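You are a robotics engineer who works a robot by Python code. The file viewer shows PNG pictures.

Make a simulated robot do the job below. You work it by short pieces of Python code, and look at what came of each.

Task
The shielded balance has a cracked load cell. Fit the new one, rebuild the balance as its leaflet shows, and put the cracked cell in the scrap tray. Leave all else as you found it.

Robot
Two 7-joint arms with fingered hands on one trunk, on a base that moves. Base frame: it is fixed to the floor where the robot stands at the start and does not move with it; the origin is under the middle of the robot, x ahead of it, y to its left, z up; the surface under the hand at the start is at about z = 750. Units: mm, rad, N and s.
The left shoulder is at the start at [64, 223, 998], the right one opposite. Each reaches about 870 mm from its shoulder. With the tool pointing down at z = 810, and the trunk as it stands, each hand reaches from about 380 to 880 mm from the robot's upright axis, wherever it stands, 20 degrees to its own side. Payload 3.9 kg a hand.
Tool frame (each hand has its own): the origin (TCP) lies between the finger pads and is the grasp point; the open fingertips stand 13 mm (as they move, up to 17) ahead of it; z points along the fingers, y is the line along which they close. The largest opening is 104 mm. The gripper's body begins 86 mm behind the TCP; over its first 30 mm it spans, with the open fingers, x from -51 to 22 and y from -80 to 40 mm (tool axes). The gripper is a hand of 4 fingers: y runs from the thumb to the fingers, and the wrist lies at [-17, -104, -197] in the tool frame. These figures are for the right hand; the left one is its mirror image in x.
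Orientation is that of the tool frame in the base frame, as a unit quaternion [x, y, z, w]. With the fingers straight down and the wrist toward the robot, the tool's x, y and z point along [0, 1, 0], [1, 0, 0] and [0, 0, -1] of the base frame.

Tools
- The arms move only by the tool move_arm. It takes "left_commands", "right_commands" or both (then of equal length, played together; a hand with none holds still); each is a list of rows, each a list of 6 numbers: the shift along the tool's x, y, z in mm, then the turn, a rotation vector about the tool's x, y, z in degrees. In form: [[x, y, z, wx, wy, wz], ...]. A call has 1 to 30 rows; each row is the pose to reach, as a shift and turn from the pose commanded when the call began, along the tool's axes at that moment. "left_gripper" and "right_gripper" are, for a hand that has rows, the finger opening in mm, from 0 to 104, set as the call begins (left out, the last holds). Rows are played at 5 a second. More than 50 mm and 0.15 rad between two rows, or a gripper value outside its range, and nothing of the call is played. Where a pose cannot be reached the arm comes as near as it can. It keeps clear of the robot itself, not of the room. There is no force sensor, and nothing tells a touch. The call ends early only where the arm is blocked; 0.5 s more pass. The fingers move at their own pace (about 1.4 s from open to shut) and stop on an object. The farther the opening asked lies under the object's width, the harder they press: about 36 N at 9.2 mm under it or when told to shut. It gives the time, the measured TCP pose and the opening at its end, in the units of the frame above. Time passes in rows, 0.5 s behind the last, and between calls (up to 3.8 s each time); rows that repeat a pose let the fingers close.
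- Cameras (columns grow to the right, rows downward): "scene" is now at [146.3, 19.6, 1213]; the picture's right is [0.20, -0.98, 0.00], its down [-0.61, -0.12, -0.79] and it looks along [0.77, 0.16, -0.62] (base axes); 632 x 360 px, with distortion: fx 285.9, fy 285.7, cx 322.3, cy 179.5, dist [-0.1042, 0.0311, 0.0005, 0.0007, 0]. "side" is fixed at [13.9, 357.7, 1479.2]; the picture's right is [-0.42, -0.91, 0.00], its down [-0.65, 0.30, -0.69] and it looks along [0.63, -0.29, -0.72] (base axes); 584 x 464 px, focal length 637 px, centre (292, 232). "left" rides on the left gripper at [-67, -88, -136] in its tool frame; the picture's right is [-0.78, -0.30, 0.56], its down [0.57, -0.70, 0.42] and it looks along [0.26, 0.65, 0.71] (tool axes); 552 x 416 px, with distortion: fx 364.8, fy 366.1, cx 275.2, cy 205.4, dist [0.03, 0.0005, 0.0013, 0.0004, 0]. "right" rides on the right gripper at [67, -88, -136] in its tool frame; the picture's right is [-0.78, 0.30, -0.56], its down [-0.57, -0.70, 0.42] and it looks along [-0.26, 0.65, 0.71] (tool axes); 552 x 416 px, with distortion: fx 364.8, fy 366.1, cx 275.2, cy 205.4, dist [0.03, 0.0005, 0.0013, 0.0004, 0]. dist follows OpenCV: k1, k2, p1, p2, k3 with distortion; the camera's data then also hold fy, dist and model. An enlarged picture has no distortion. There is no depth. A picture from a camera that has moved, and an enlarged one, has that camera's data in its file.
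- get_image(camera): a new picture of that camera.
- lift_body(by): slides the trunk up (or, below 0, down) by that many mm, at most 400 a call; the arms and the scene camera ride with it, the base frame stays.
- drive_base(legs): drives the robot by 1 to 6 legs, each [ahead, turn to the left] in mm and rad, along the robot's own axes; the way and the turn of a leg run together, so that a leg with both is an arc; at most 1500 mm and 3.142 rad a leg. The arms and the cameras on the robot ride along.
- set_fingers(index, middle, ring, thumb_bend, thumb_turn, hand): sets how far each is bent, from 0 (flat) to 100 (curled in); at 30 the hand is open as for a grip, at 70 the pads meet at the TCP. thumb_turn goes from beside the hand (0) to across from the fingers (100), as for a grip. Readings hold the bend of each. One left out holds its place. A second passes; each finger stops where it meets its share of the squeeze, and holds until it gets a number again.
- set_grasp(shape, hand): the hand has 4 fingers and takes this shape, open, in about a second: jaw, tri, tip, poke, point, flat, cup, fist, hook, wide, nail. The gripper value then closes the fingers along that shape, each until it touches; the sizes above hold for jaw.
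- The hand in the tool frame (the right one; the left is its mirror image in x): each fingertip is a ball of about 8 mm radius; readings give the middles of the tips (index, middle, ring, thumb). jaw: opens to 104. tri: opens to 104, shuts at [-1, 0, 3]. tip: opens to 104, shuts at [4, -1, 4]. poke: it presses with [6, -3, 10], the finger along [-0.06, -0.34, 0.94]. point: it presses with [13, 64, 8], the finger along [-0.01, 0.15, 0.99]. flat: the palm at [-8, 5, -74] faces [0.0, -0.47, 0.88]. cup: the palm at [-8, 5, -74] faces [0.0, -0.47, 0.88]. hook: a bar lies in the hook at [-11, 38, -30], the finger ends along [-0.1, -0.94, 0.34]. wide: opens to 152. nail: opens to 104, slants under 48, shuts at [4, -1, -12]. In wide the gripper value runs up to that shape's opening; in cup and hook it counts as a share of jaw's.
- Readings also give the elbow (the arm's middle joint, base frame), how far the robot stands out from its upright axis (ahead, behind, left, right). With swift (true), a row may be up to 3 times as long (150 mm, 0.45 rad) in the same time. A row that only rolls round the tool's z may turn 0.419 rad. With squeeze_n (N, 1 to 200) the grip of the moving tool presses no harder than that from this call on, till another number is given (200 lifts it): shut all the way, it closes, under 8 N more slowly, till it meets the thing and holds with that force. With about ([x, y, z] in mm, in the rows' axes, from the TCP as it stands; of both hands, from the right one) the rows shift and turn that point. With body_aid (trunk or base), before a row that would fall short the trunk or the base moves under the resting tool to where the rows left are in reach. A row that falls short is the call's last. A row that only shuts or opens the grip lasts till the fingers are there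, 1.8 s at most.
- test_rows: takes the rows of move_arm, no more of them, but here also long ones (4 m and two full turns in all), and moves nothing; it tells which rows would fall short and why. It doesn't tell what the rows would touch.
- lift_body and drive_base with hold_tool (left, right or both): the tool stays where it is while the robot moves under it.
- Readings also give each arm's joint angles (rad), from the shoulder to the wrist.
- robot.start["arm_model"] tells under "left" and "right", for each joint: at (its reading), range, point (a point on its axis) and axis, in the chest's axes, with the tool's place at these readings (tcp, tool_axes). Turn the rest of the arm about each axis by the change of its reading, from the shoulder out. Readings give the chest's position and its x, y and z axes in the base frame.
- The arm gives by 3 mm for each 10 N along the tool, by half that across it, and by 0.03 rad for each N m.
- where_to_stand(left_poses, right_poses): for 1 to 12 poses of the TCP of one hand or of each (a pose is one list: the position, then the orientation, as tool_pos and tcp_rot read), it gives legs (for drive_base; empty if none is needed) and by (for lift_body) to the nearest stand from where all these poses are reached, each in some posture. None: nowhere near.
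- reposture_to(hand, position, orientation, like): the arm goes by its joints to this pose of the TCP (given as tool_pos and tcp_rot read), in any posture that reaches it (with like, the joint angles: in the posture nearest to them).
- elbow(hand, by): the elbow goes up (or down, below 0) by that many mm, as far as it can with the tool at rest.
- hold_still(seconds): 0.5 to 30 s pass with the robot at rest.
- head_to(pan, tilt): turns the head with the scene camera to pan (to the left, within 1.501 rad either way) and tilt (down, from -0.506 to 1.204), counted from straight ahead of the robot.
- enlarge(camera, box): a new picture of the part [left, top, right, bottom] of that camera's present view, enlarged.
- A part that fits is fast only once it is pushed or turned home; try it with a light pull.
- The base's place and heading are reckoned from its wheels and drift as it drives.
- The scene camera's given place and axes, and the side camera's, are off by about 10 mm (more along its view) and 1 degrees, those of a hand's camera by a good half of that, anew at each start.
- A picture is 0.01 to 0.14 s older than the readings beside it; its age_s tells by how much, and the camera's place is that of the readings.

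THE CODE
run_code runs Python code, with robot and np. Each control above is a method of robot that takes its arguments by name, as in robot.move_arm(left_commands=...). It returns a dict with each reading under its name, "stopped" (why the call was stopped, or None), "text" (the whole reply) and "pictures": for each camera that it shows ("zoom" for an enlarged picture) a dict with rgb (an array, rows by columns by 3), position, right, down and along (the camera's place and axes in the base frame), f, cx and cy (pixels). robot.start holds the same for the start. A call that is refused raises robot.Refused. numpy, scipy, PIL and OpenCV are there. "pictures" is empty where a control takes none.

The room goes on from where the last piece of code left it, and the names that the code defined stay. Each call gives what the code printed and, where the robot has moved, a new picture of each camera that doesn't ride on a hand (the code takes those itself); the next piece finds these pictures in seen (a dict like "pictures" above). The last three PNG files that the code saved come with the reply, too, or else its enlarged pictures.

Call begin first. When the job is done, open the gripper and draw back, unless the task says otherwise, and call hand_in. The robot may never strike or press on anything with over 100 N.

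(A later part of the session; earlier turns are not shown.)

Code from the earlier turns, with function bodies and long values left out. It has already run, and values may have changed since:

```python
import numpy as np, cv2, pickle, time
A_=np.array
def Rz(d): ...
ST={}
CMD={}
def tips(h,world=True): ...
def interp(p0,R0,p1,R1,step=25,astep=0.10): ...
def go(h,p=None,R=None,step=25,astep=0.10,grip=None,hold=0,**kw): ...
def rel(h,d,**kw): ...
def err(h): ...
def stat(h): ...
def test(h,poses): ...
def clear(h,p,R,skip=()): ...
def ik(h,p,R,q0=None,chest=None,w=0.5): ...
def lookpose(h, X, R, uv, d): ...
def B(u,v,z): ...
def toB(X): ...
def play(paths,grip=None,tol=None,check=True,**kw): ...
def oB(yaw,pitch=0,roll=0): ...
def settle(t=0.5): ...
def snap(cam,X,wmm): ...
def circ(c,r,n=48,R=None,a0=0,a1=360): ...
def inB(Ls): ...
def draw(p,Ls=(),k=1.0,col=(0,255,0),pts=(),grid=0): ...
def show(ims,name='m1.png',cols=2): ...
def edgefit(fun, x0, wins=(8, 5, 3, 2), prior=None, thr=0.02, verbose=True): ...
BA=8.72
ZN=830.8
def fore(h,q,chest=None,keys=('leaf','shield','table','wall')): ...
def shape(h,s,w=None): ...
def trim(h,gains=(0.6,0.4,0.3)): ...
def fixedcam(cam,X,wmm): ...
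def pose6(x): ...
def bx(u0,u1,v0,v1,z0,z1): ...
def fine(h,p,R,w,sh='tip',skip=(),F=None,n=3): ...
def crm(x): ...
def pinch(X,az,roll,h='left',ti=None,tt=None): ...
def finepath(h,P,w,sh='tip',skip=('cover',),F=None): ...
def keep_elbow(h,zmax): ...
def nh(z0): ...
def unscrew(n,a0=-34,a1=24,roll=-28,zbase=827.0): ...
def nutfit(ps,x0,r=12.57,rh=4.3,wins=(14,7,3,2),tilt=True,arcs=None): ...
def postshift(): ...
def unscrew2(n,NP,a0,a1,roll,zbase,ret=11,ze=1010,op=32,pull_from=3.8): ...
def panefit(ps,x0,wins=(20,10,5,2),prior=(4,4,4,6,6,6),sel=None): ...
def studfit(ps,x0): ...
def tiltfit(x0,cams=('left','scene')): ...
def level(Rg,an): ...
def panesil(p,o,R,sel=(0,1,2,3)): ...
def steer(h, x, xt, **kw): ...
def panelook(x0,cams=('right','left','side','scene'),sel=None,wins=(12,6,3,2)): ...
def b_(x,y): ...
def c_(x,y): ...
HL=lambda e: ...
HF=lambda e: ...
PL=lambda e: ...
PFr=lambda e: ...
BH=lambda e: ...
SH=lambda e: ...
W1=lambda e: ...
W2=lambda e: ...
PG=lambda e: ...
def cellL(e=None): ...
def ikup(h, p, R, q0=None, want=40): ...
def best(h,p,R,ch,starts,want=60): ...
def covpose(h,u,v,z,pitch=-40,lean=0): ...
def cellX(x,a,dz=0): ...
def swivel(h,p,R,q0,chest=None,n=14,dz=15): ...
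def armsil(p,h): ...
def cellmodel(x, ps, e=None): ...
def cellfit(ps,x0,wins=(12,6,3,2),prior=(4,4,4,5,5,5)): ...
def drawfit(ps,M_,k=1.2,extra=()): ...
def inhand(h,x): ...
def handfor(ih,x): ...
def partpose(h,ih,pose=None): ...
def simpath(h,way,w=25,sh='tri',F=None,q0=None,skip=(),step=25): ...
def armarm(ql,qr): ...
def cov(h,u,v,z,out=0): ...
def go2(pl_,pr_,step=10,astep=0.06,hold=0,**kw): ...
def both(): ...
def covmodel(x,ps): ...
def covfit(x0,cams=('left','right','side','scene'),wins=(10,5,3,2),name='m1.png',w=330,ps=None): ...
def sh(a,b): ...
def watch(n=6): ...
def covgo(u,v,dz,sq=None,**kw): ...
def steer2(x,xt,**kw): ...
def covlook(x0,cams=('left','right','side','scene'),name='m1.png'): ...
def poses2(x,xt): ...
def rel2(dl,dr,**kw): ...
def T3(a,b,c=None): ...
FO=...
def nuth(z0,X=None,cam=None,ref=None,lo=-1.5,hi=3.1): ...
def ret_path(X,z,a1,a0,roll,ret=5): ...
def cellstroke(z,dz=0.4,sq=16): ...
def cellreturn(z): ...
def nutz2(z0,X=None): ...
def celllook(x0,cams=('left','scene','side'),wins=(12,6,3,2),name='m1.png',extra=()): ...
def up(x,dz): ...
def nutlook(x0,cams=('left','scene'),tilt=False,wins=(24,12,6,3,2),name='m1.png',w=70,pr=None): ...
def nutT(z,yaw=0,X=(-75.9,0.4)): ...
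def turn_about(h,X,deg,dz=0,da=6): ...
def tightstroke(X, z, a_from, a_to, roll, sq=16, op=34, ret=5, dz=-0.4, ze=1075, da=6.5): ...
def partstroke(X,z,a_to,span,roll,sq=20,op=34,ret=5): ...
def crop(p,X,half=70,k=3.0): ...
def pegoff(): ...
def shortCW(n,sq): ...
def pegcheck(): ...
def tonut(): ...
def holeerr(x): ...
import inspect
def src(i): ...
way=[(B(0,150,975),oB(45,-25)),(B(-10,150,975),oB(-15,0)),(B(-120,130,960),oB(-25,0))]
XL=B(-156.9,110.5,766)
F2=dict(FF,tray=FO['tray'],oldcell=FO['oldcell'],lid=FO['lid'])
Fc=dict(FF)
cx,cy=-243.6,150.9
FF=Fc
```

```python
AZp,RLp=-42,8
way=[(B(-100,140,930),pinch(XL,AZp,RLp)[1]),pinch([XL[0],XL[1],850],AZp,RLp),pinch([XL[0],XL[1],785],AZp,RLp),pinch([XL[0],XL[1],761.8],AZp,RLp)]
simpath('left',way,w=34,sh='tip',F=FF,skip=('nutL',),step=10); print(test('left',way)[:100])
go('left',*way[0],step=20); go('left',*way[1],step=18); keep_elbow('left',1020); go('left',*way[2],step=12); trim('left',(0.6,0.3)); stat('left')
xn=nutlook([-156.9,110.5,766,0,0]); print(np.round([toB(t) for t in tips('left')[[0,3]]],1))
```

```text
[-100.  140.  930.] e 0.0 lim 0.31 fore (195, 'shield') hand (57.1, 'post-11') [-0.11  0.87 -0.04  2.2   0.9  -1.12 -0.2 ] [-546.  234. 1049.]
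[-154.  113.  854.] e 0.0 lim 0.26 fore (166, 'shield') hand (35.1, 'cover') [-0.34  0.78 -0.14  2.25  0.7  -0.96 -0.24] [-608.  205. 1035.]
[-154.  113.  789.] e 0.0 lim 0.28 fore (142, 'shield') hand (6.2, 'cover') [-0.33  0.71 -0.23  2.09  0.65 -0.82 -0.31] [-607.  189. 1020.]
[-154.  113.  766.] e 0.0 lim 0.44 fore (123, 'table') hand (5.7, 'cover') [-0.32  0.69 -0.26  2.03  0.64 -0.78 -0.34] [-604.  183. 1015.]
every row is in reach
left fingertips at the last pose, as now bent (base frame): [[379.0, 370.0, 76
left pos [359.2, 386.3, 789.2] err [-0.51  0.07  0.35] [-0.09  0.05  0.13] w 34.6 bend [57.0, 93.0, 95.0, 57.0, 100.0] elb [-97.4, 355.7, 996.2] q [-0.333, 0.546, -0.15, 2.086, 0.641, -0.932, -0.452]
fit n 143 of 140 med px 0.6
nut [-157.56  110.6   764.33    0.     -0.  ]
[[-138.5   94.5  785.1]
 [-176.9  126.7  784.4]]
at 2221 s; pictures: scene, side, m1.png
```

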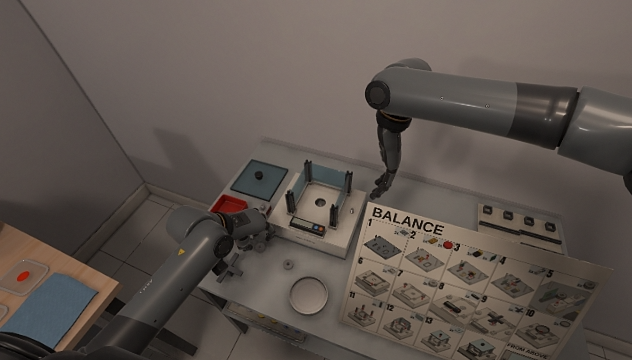

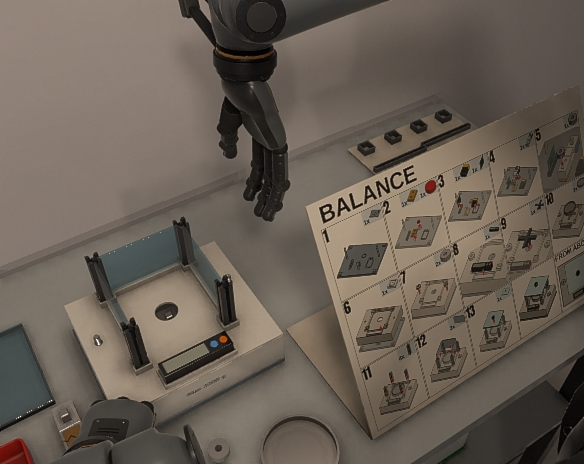

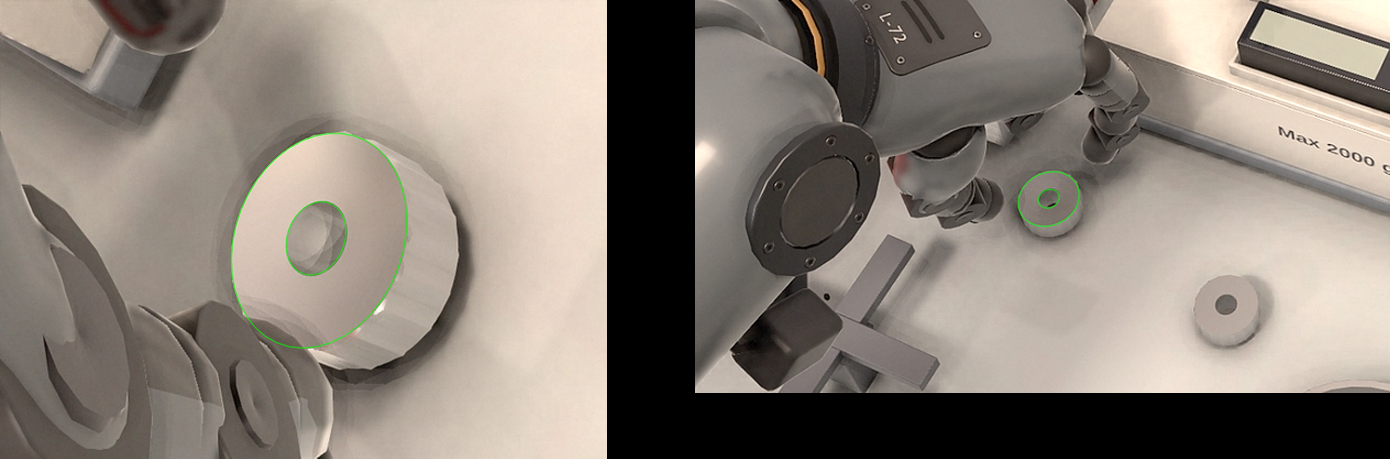

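```python
XL=B(-157.3,110.6,766)
go('left',*pinch([XL[0],XL[1],772],AZp,RLp),step=5); go('left',*pinch([XL[0],XL[1],761.8],AZp,RLp),step=3); settle(); print(np.round([toB(t) for t in tips('left')[[0,3]]],1))
go('left',grip=0,squeeze_n=12); settle(); print(ST['left_width'],np.round([toB(t) for t in tips('left')[[0,3]]],1))
assert ST['left_width']>17
IHn=inhand('left',[-157.3,110.6,765.4,0,0,0]); FF.pop('nutL')
rel('left',[0,0,6],step=3)
pm_=handfor(IHn,A_([-178,68,771.4,0,0,0])); print(finepath('left',interp(*CMD['left'],*pm_,5),22,'tip',skip=(),F=FF), fine('left',pm_[0]-[0,0,6],pm_[1],34,'tip',F=FF))
go('left',*pm_,step=8); settle(); stat('left')
xn=nutlook(partpose('left',IHn)[:5],tilt=True)
```

```text
[[-137.8   94.2  761.5]
 [-176.2  126.4  760.6]]
20.4 [[-143.4   98.   761.1]
 [-168.6  123.8  760.8]]
(8.2, 'cover') [(7.0, 'nutR'), (20.7, 'crossV'), (23.5, 'cover')]
left pos [345.9, 340.1, 772.3] err [ 0.6  -0.92  0.65] [ 0.08 -0.39  0.02] w 20.4 bend [64.0, 100.0, 100.0, 62.0, 100.0] elb [-112.0, 323.5, 988.0] q [-0.403, 0.466, -0.248, 2.121, 0.475, -0.885, -0.41]
fit n 137 of 140 med px 0.5
nut [-175.98   67.12  770.4     0.24   -0.58]
at 2228 s; pictures: scene, side, m1.png
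```

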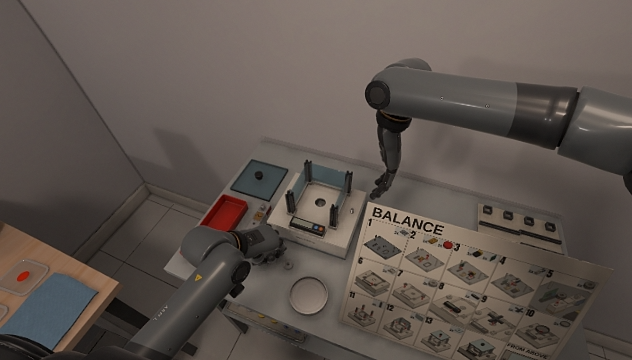

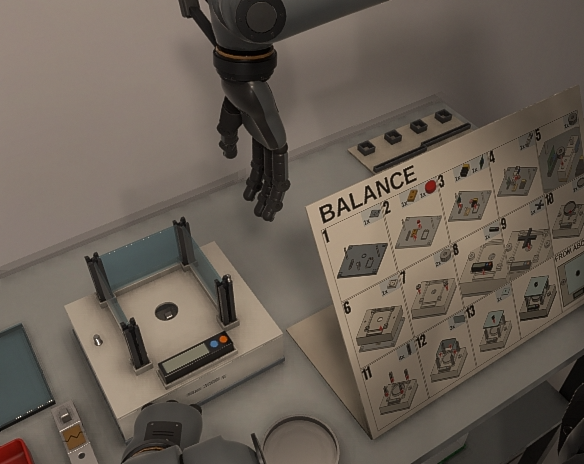

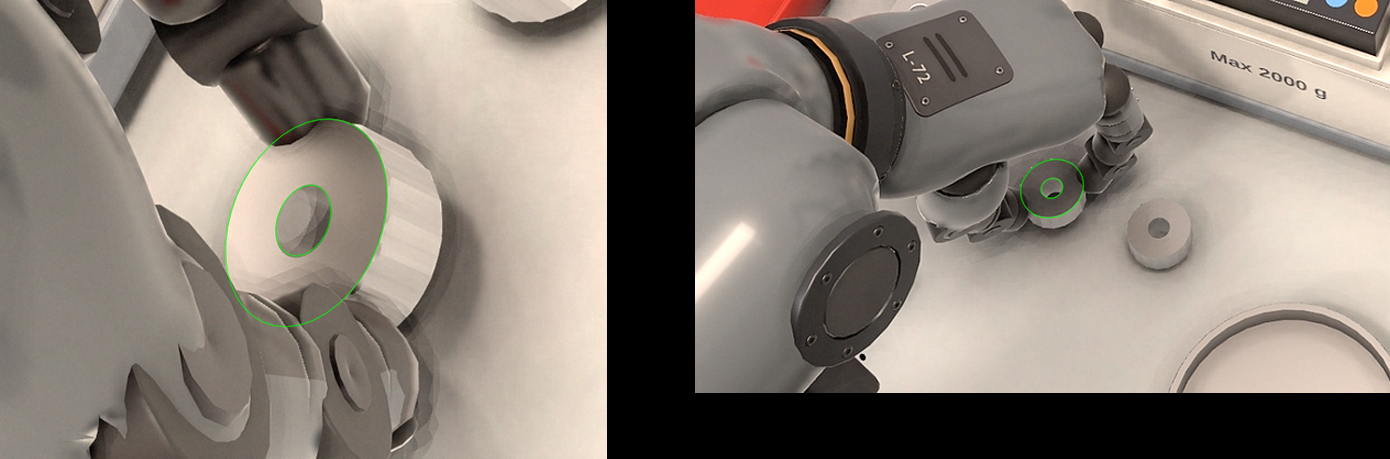

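```python
rel('left',[0,0,-6.3],step=2); settle(); go('left',grip=33,hold=1); settle()
XL=B(-176,67.1,765)
rel('left',[0,0,28],step=6)
way=[pinch([XL[0],XL[1],797],-20,-10),pinch([XL[0],XL[1],790],0,-28),pinch([XL[0],XL[1],780],0,-28),pinch([XL[0],XL[1],762],0,-28)]
simpath('left',way,w=34,sh='tip',F=FF,step=6); print(test('left',way)[:60])
for w_ in way[:3]: go('left',*w_,step=10,astep=0.08)
keep_elbow('left',1000); trim('left',(0.6,0.3)); stat('left')
xn=nutlook([-176,67.1,765,0,0]); print(np.round([toB(t) for t in tips('left')[[0,3]]],1))
```

```text
[-174.   71.  800.] e 0.0 lim 0.34 fore (146, 'shield') hand (22.6, 'cover') [-0.37  0.33 -0.12  2.16  0.49 -1.11 -0.04] [-617.   94.  974.]
[-176.   72.  791.] e 0.0 lim 0.37 fore (131, 'table') hand (19.7, 'cover') [-0.41  0.18 -0.    2.11  0.58 -1.09  0.18] [-622.   53.  967.]
[-176.   72.  781.] e 0.0 lim 0.41 fore (121, 'table') hand (18.8, 'cover') [-0.41  0.17 -0.    2.08  0.58 -1.06  0.16] [-622.   52.  967.]
[-176.   72.  763.] e 0.0 lim 0.45 fore (103, 'table') hand (16.9, 'oldcell') [-0.4   0.17 -0.01  2.03  0.59 -1.02  0.13] [-620.   50.  966.]
every row is in reach
left fingertips at the last pose, as n
left pos [345.0, 342.6, 780.1] err [ 0.39  0.03 -0.86] [-0.04 -0.07  0.12] w 32.2 bend [58.0, 93.0, 95.0, 57.0, 100.0] elb [-95.9, 265.2, 968.7] q [-0.414, 0.22, -0.024, 2.086, 0.593, -1.035, 0.195]
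fit n 131 of 140 med px 0.5
nut [-176.98   68.06  763.54    0.     -0.  ]
[[-151.6   67.5  779.4]
 [-200.8   66.2  779.4]]
at 2239 s; pictures: scene, side, m1.png
```

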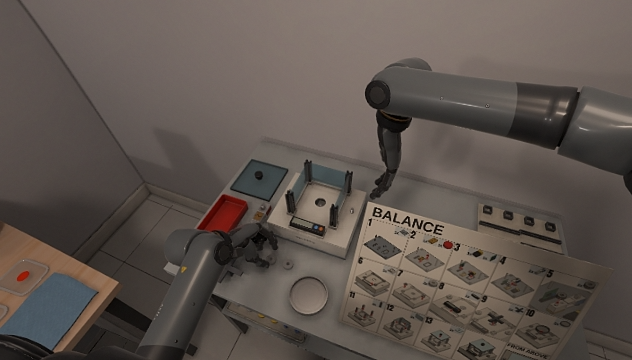

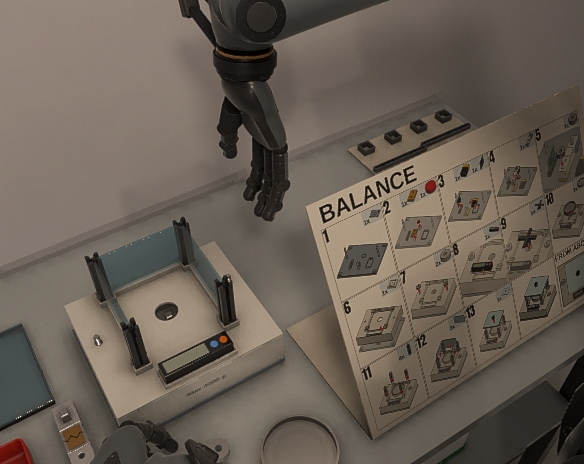

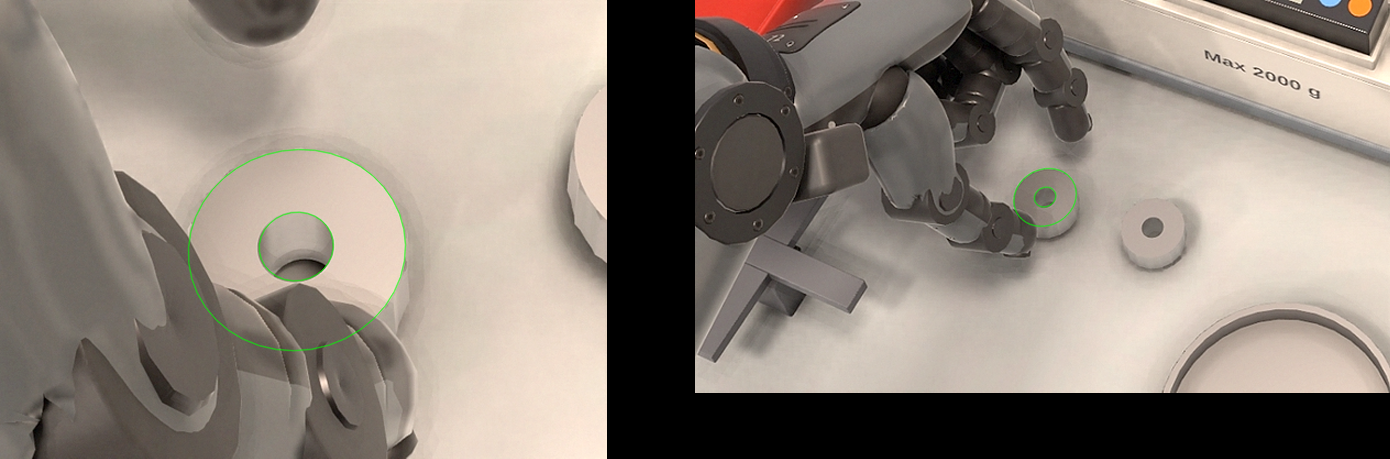

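```python
XL=B(-176.7,68.0,765)
go('left',*pinch([XL[0],XL[1],770],0,-28),step=5); go('left',*pinch([XL[0],XL[1],762.0],0,-28),step=3); trim('left',(0.4,)); print(np.round([toB(t) for t in tips('left')[[0,3]]],1))
go('left',grip=0,squeeze_n=14); settle(); print(ST['left_width'],np.round([toB(t) for t in tips('left')[[0,3]]],1))
assert ST['left_width']>17
IHn=inhand('left',[-176.7,68,765.0,0,0,0])
rel('left',[0,0,10],step=3); rel('left',[0,0,20],step=8); settle(); stat('left')
xn=nutlook(partpose('left',IHn)[:5],tilt=True); print(np.round(partpose('left',IHn),2))
```

```text
[[-150.5   68.7  763.4]
 [-199.6   67.5  763.4]]
20.4 [[-158.    67.6  763. ]
 [-193.7   70.5  762.7]]
left pos [343.9, 343.1, 793.3] err [ 0.11 -0.25  0.34] [-0.03 -0.04  0.18] w 19.8 bend [65.0, 100.0, 100.0, 61.0, 100.0] elb [-100.5, 266.4, 972.9] q [-0.417, 0.23, -0.017, 2.121, 0.597, -1.061, 0.215]
fit n 127 of 140 med px 0.55
nut [-177.91   68.6   795.84   -0.83   -2.4 ]
[-176.7   68.   795.     0.     0.     0. ]
at 2247 s; pictures: scene, side, m1.png
```

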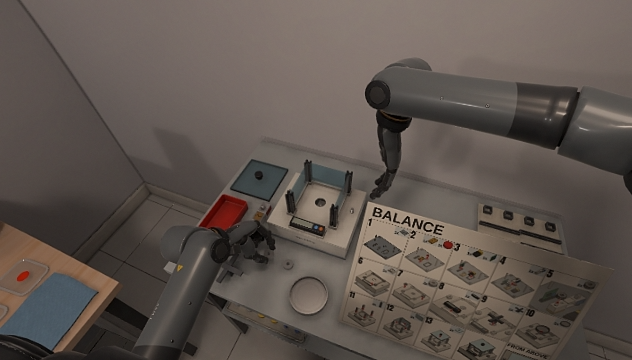

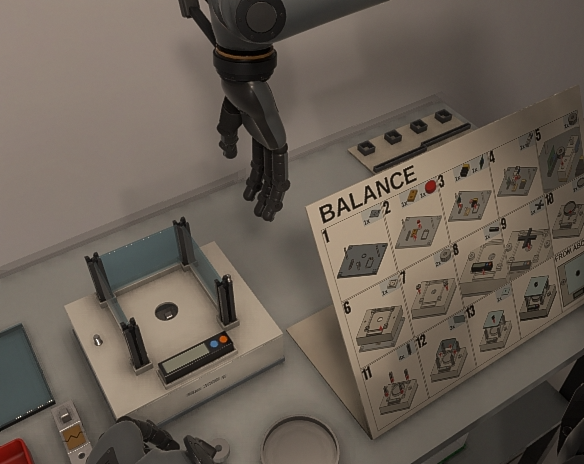

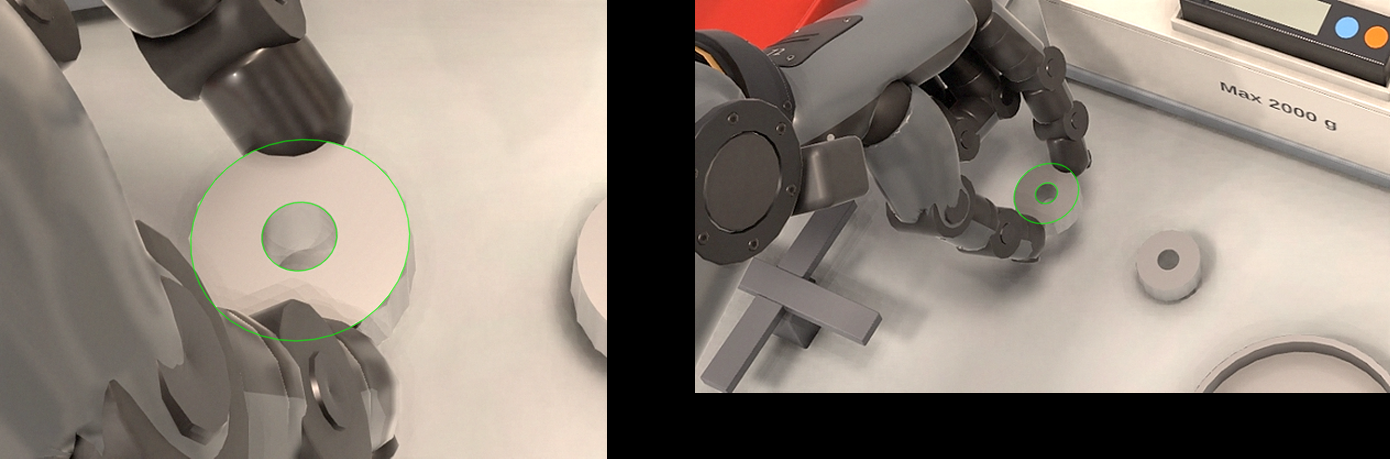

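```python
IHn=inhand('left',np.r_[xn[:3]*0.7+0.3*A_([-176.7,68,795]),xn[3]*0.6,xn[4]*0.6,0])
wayR=[(B(20,-110,985),oB(-55,-30)),(B(10,-70,990),oB(0,-10)),(B(10,-70,990),oB(45,-8)),(B(10,-100,990),oB(85,-8))]
simpath('right',wayR,w=30,sh='tri',F=FF)
print(test('right',wayR[:2])[:200])
Rv=oB(85,-8); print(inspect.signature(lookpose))
for px,d in(((150,200),330),((300,200),330),((400,200),330),((400,100),330)):
    p=lookpose('right',B(0,90,832),Rv,px,d); print(px,np.round(toB(p)),np.round(toB(p+Rv@[67,-88,-136])))
```

```text
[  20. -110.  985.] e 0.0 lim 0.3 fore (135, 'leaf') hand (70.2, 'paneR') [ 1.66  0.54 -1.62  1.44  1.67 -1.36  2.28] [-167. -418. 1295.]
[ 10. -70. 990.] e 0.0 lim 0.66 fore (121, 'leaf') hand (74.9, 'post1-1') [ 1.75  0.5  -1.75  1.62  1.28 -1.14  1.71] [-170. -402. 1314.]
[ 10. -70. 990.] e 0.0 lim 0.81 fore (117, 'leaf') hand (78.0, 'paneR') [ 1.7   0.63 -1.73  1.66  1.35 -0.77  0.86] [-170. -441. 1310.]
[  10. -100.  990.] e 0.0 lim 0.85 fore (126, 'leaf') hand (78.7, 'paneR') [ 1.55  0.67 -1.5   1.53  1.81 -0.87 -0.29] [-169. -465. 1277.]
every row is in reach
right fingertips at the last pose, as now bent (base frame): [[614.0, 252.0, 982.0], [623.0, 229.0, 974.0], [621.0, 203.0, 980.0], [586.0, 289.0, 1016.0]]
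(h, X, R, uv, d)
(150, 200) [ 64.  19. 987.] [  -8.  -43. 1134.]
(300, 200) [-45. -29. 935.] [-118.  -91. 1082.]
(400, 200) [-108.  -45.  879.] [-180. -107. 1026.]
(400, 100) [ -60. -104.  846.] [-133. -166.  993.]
at 2247 s; pictures: scene, side
```

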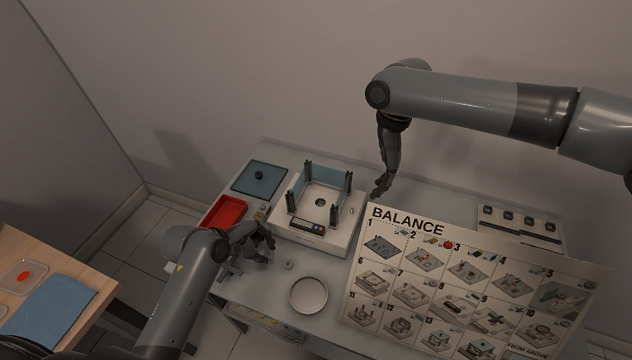

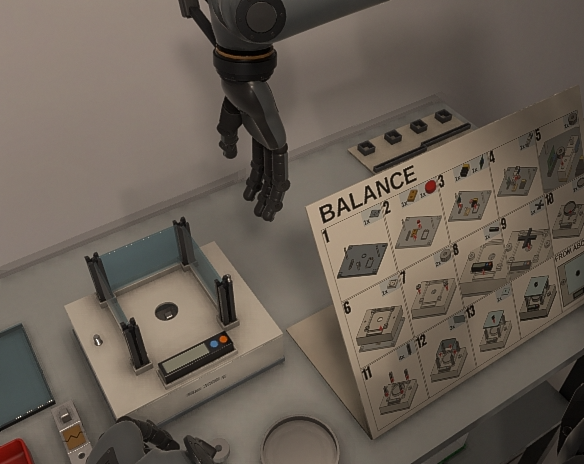

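```python
for w_ in wayR[:2]:
    go('right',*w_,step=20,astep=0.1); stat('right')
wayR2=[wayR[2],wayR[3],(B(30,-170,985),oB(85,-8))]
simpath('right',wayR2,w=30,sh='tri',F=FF); t_=test('right',wayR2); print(t_[:200]); assert t_.startswith('every')
for w_ in wayR2:
    go('right',*w_,step=20,astep=0.1); stat('right'); print(fore('right',ST['right_joint angles']))
shape('right','tri',26); settle()
NX=B(0,90,ZN); camN=fixedcam('right',NX,55); n0=camN(); s0=snap('scene',B(0,90,825),60); d0=snap('side',B(0,90,825),60)
Ls=inB([circ((0,90,830.8),2.9),circ((0,90,816),5)])
show([draw(p,Ls,1) for p in(n0,s0,d0)],cols=3)
```

```text
right pos [564.0, 190.8, 985.3] err [-1.95 -1.25  0.3 ] [-0.11  0.17 -0.04] w 10.4 bend [26.0, 20.0, 24.0, 77.0, 25.0] elb [429.2, -142.5, 1293.2] q [1.66, 0.539, -1.613, 1.447, 1.676, -1.365, 2.278]
right pos [550.9, 230.0, 991.2] err [ 0.9  -0.08  1.2 ] [-0.41  0.06 -0.3 ] w 10.4 bend [26.0, 20.0, 24.0, 77.0, 25.0] elb [426.3, -124.8, 1315.0] q [1.74, 0.496, -1.742, 1.611, 1.274, -1.152, 1.703]
[ 10. -70. 990.] e 0.0 lim 0.82 fore (117, 'leaf') hand (78.0, 'paneR') [ 1.69  0.62 -1.72  1.66  1.34 -0.78  0.86] [-169. -441. 1309.]
[  10. -100.  990.] e 0.0 lim 0.86 fore (126, 'leaf') hand (78.7, 'paneR') [ 1.54  0.67 -1.5   1.53  1.81 -0.87 -0.29] [-169. -465. 1277.]
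[  30. -170.  985.] e 0.0 lim 0.94 fore (147, 'leaf') hand (86.5, 'paneR') [ 1.48  0.82 -1.48  1.57  1.86 -0.89 -0.44] [-179. -511. 1275.]
every row is in reach
right fingertips at the last pose, as now bent (base frame): [[567.0, 200.0, 979.0], [590.0, 207.0, 971.0], [616.0, 203.0, 977.0], [527.0, 174.0, 1013.0]]
right pos [550.3, 229.8, 991.5] err [ 0.3  -0.28  1.5 ] [-0.14 -0.17 -0.14] w 10.4 bend [26.0, 20.0, 24.0, 77.0, 25.0] elb [426.3, -164.7, 1309.5] q [1.702, 0.63, -1.73, 1.667, 1.346, -0.778, 0.866]
(121, 'leaf')
right pos [555.2, 198.4, 991.7] err [ 0.66 -2.02  1.7 ] [ 0.2   0.03 -0.16] w 10.4 bend [26.0, 20.0, 24.0, 77.0, 25.0] elb [437.1, -189.2, 1281.6] q [1.578, 0.679, -1.529, 1.538, 1.843, -0.848, -0.295]
(145, 'leaf')
right pos [584.9, 131.9, 986.5] err [-0.03 -2.36  1.5 ] [ 0.2   0.02 -0.27] w 10.4 bend [26.0, 20.0, 24.0, 77.0, 25.0] elb [428.1, -235.8, 1284.4] q [1.525, 0.834, -1.522, 1.581, 1.902, -0.866, -0.445]
(154, 'leaf')
at 2262 s; pictures: scene, side, m1.png
```

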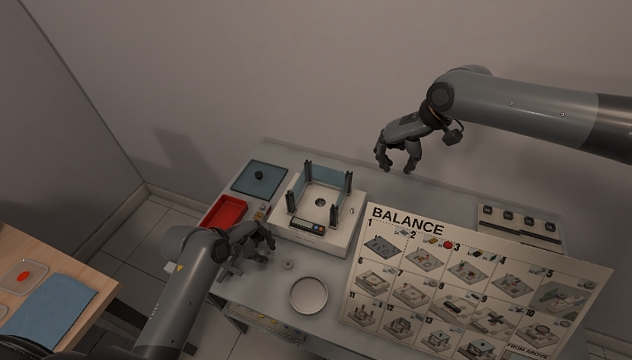

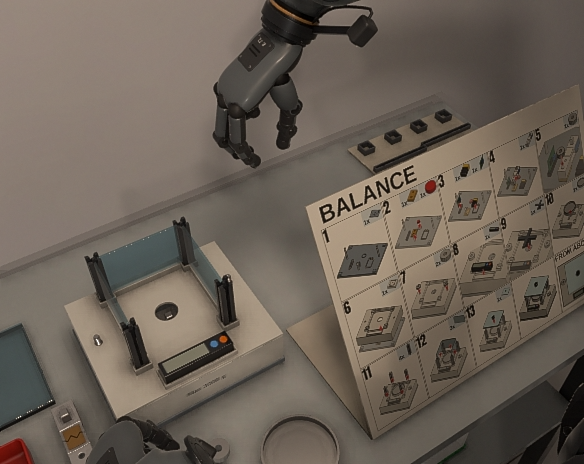

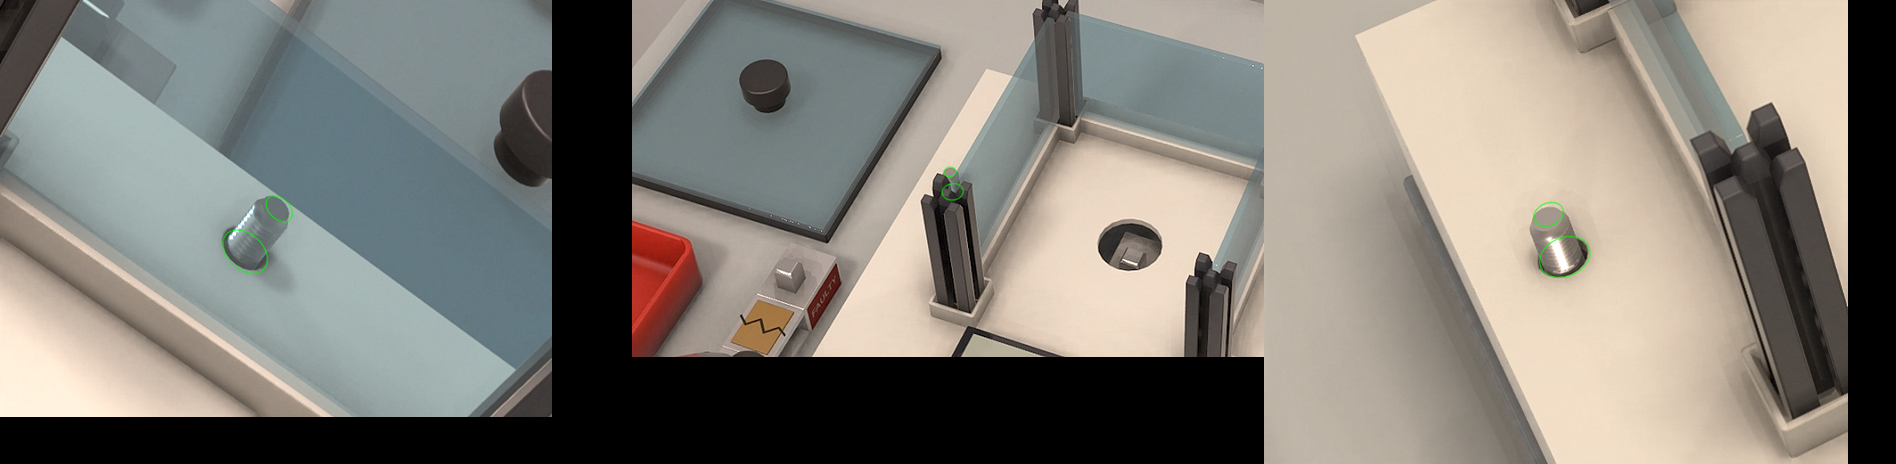

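```python
XSL=(0.0,90.0)
way=[handfor(IHn,nutT(870,10,(-170,120))),handfor(IHn,nutT(875,5,(-70,135))),handfor(IHn,nutT(872,5,(0,120))),handfor(IHn,nutT(858,10,(0,92))),handfor(IHn,nutT(849,22,XSL))]
simpath('left',way+[handfor(IHn,nutT(835,22,XSL))],w=22,sh='tip',F=FF,step=8); t_=test('left',way); print(t_[:60]); assert t_.startswith('every')
rel('left',[0,0,30],step=10)
for w_ in way: go('left',*w_,step=12,astep=0.06)
keep_elbow('left',990); trim('left',(0.6,0.3)); stat('left')
def nutlook3(x0,cams=('left','right','side'),wins=(16,8,4,2),name='m1.png',w=60,X=XSL,tilt=True):
    ps=[(camN() if c=='right' else snap(c,B(*x0[:3])+[0,0,-6],w)) for c in cams]
    def m(x):
        o,R=pose6(np.r_[x,0]); return [(p,circ(o,r,n,R)) for p in ps for r,n in((4.3,28),(12.57,40))]
    x=edgefit(m,A_(x0[:5],float),wins=wins,prior=[4,4,4]+([8,8] if tilt else [.01,.01]),thr=0.012); print('nut',np.round(x,2))
    o,R=pose6(np.r_[x,0]); print('bottom',np.round(toB(o-14*R[:,2]),2)); M_=m(x)
    show([draw(p,[l for q_,l in M_ if q_ is p]+inB([circ((X[0],X[1],830),2.6)]),1.0) for p in ps],name,cols=3); return x
xn=nutlook3(nutT(849,0,XSL),cams=('left','right'))
```

```text
[-170.  125.  867.] e 0.0 lim 0.25 fore (139, 'table') hand (26.4, 'cover') [-0.37  0.26  0.12  2.26  0.56 -1.25  0.43] [-615.   79.  969.]
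[-70. 140. 872.] e 0.0 lim 0.27 fore (152, 'shield') hand (45.7, 'cover') [-0.02  0.35  0.1   1.95  0.64 -1.28  0.4 ] [-512.  120.  967.]
[  0. 125. 869.] e 0.0 lim 0.59 fore (121, 'shield') hand (43.7, 'cover') [ 0.18  0.35  0.03  1.72  0.59 -1.23  0.43] [-448.  119.  976.]
[ -0.  97. 855.] e 0.0 lim 0.67 fore (86, 'shield') hand (21.3, 'paneL') [ 0.14  0.27 -0.02  1.75  0.43 -1.19  0.55] [-458.   95.  966.]
[ -1.  95. 846.] e 0.0 lim 0.57 fore (68, 'shield') hand (13.1, 'post-11') [ 0.1   0.17 -0.04  1.77  0.19 -1.15  0.76] [-468.   66.  957.]
[ -1.  95. 832.] e 0.0 lim 0.56 fore (58, 'shield') hand (5.3, 'cover') [ 0.09  0.16 -0.05  1.74  0.19 -1.11  0.75] [-471.   64.  956.]
every row is in reach
left fingertips at the last pose, as n
left pos [514.7, 390.2, 845.7] err [ 0.6  -1.09 -0.69] [ 0.24 -0.11  0.21] w 19.2 bend [64.0, 100.0, 100.0, 61.0, 100.0] elb [48.2, 305.3, 959.8] q [0.089, 0.222, -0.089, 1.773, 0.206, -1.126, 0.817]
fit n 127 of 140 med px 0.59
nut [  0.35  88.71 848.73  -0.23   2.15]
bottom [ -0.18  88.66 834.74]
at 2273 s; pictures: scene, side, m1.png
```

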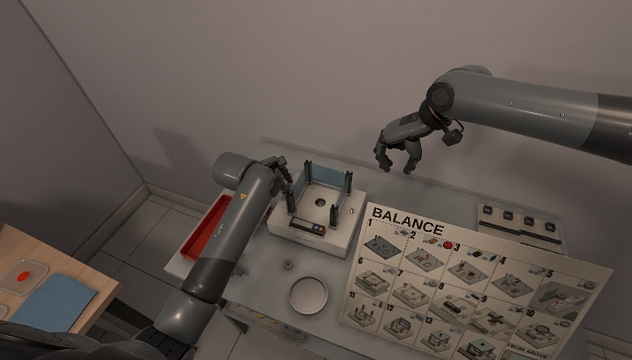

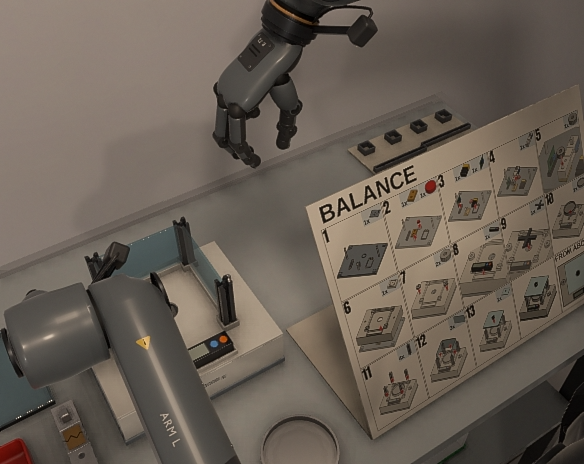

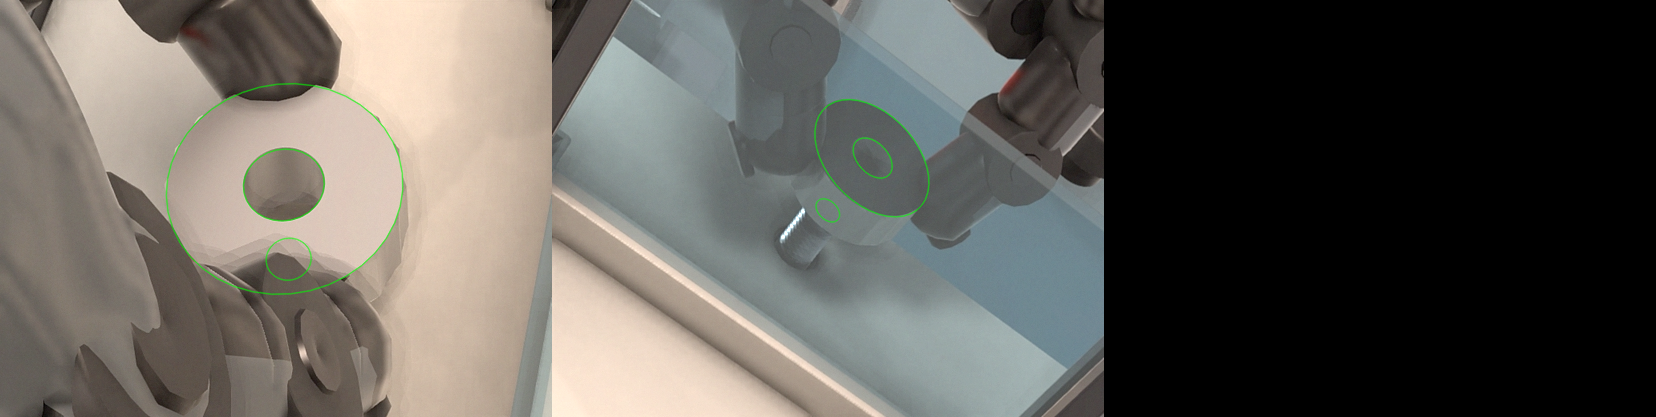

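```python
steer('left',np.r_[xn[:3],xn[3]*0.6,xn[4]*0.6,0],nutT(846.5,0,XSL),step=1.5); settle(); xn=nutlook3(nutT(846.5,0,XSL),cams=('left','right'),name='m0.png'); print(err('left'))
d=A_(XSL)-xn[:2]
if np.linalg.norm(d)<1.6:
    rel('left',Rz(BA)@[d[0]*0.7,d[1]*0.7,0]+[0,0,-1]); rel('left',[0,0,-5],step=1.2); settle(); xn=nutlook3(nutT(840.5,0,XSL),cams=('left','right')); print(err('left'))
```

```text
fit n 122 of 140 med px 0.59
nut [  0.48  89.72 847.77  -0.35   0.51]
bottom [  0.36  89.64 833.77]
(array([ 1.09, -1.52,  0.36]), array([-0.06, -0.01,  0.19]))
fit n 124 of 140 med px 0.33
nut [  0.16  90.95 840.46   0.14  -0.37]
bottom [  0.25  90.98 826.46]
(array([ 0.46, -0.56, -0.44]), array([-0.06, -0.01,  0.19]))
at 2277 s; pictures: scene, side, m0.png, m1.png
```

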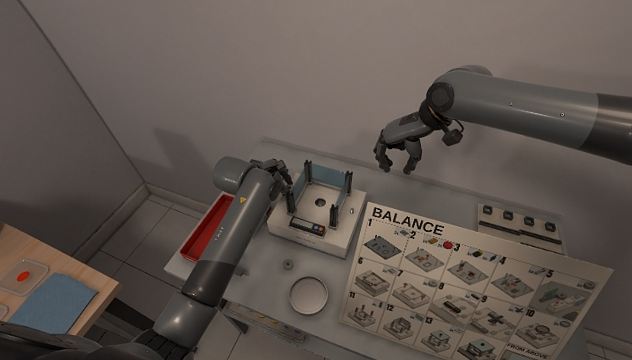

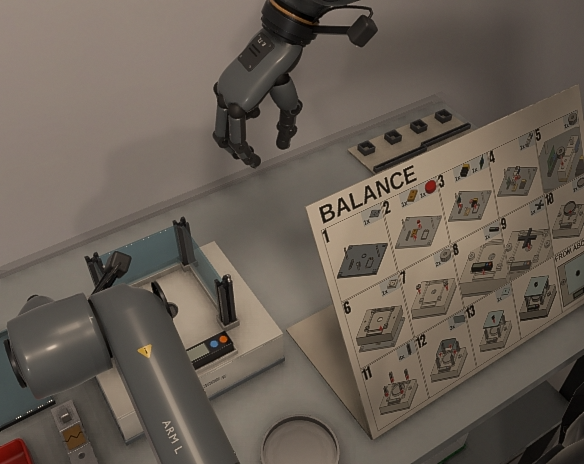

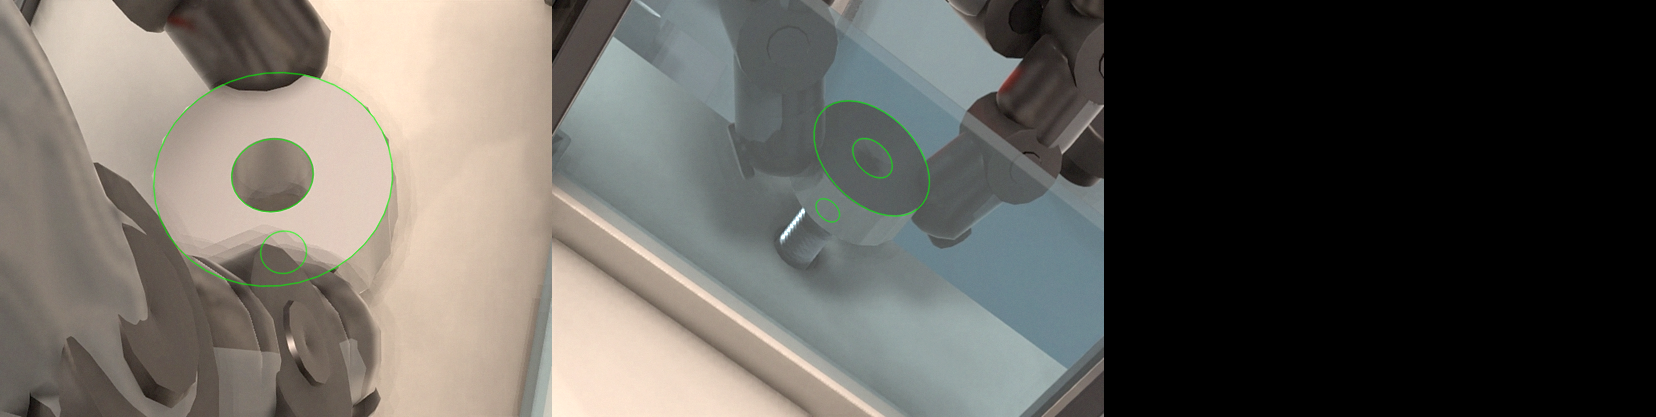

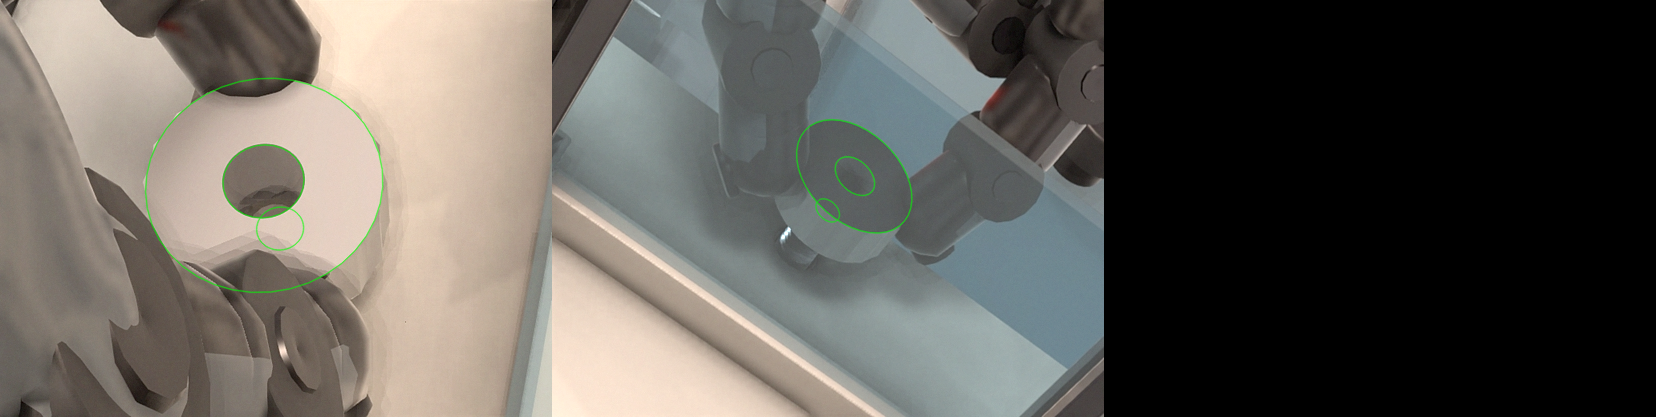

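```python
rel('left',Rz(BA)@[-0.1,-0.4,0]+[0,0,-5.4],step=1.2); settle(); xn=nutlook3(nutT(835.5,0,XSL),cams=('left','right')); print(err('left'),ST['left_width'])
print(np.round([toB(t) for t in tips('left')[[0,3]]],1))
P=turn_about('left',NX,-56,-0.3,4); print(finepath('left',P,22,'tip',skip=('cover',),F=FF),fine('left',*P[-1],36,'tip',skip=('cover',),F=FF))
```

```text
fit n 126 of 140 med px 0.32
nut [ -0.3   89.79 836.17   0.07  -0.33]
bottom [ -0.22  89.8  822.17]
(array([ 0.89, -1.15,  0.66]), array([ 0.03, -0.08,  0.17])) 19.8
[[ 16.5  95.4 832.5]
 [-17.6  83.6 832.4]]
(11.4, 'railL') [(8.4, 'railL'), (8.8, 'post11'), (8.9, 'paneL')]
at 2278 s; pictures: scene, side, m1.png
```

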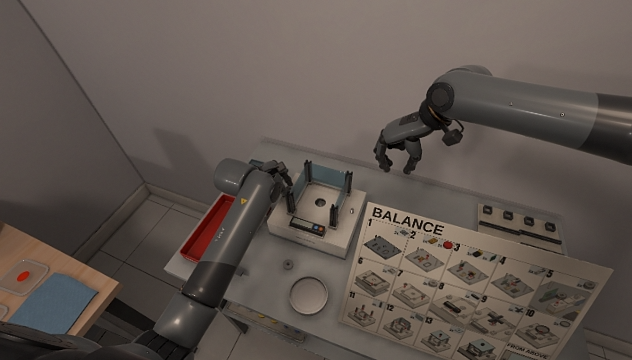

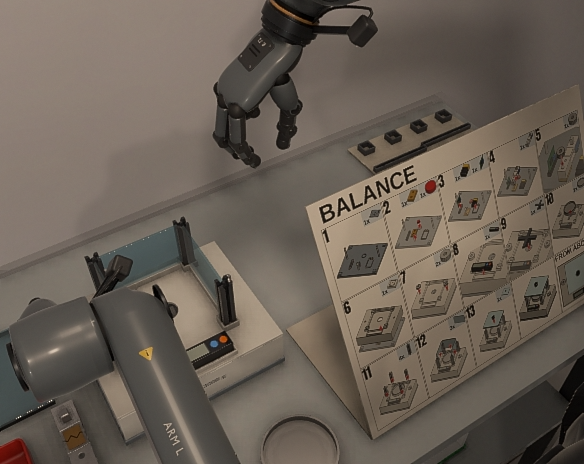

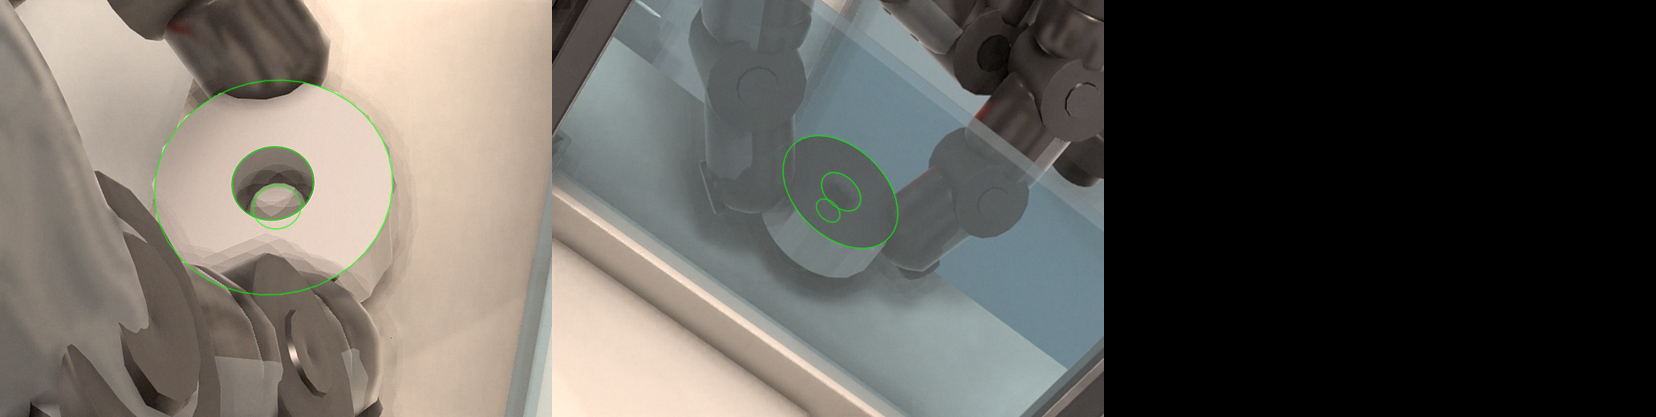

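```python
rel('left',[0,0,-2.2],step=1); settle(); xn=nutlook3(nutT(835.5,0,XSL),cams=('left','right'),name='m0.png'); print(err('left'))
P=turn_about('left',NX,-56,-0.4,4); play({'left':P},check=False); settle(); stat('left')
xn=nutlook3(nutT(835.3,0,XSL),cams=('left','right')); print(np.round([toB(t) for t in tips('left')[[0,3]]],1))
```

```text
fit n 124 of 140 med px 0.47
nut [  0.11  90.26 835.88  -0.12   0.63]
bottom [ -0.04  90.23 821.88]
(array([ 0.79, -0.15,  0.16]), array([-0.06, -0.28,  0.2 ]))
left pos [519.5, 391.0, 832.1] err [ 0.53 -1.01  1.96] [-0.27  0.18  0.38] w 19.5 bend [65.0, 100.0, 100.0, 61.0, 100.0] elb [124.6, 397.4, 1021.1] q [0.429, 0.522, -0.126, 1.307, 1.176, -1.299, -0.267]
fit n 98 of 140 med px 0.61
nut [ -0.57  90.62 835.42   0.15  -0.23]
bottom [ -0.51  90.66 821.42]
[[ 13.2  80.2 832.2]
 [-15.  101.  830.3]]
at 2283 s; pictures: scene, side, m0.png, m1.png
```

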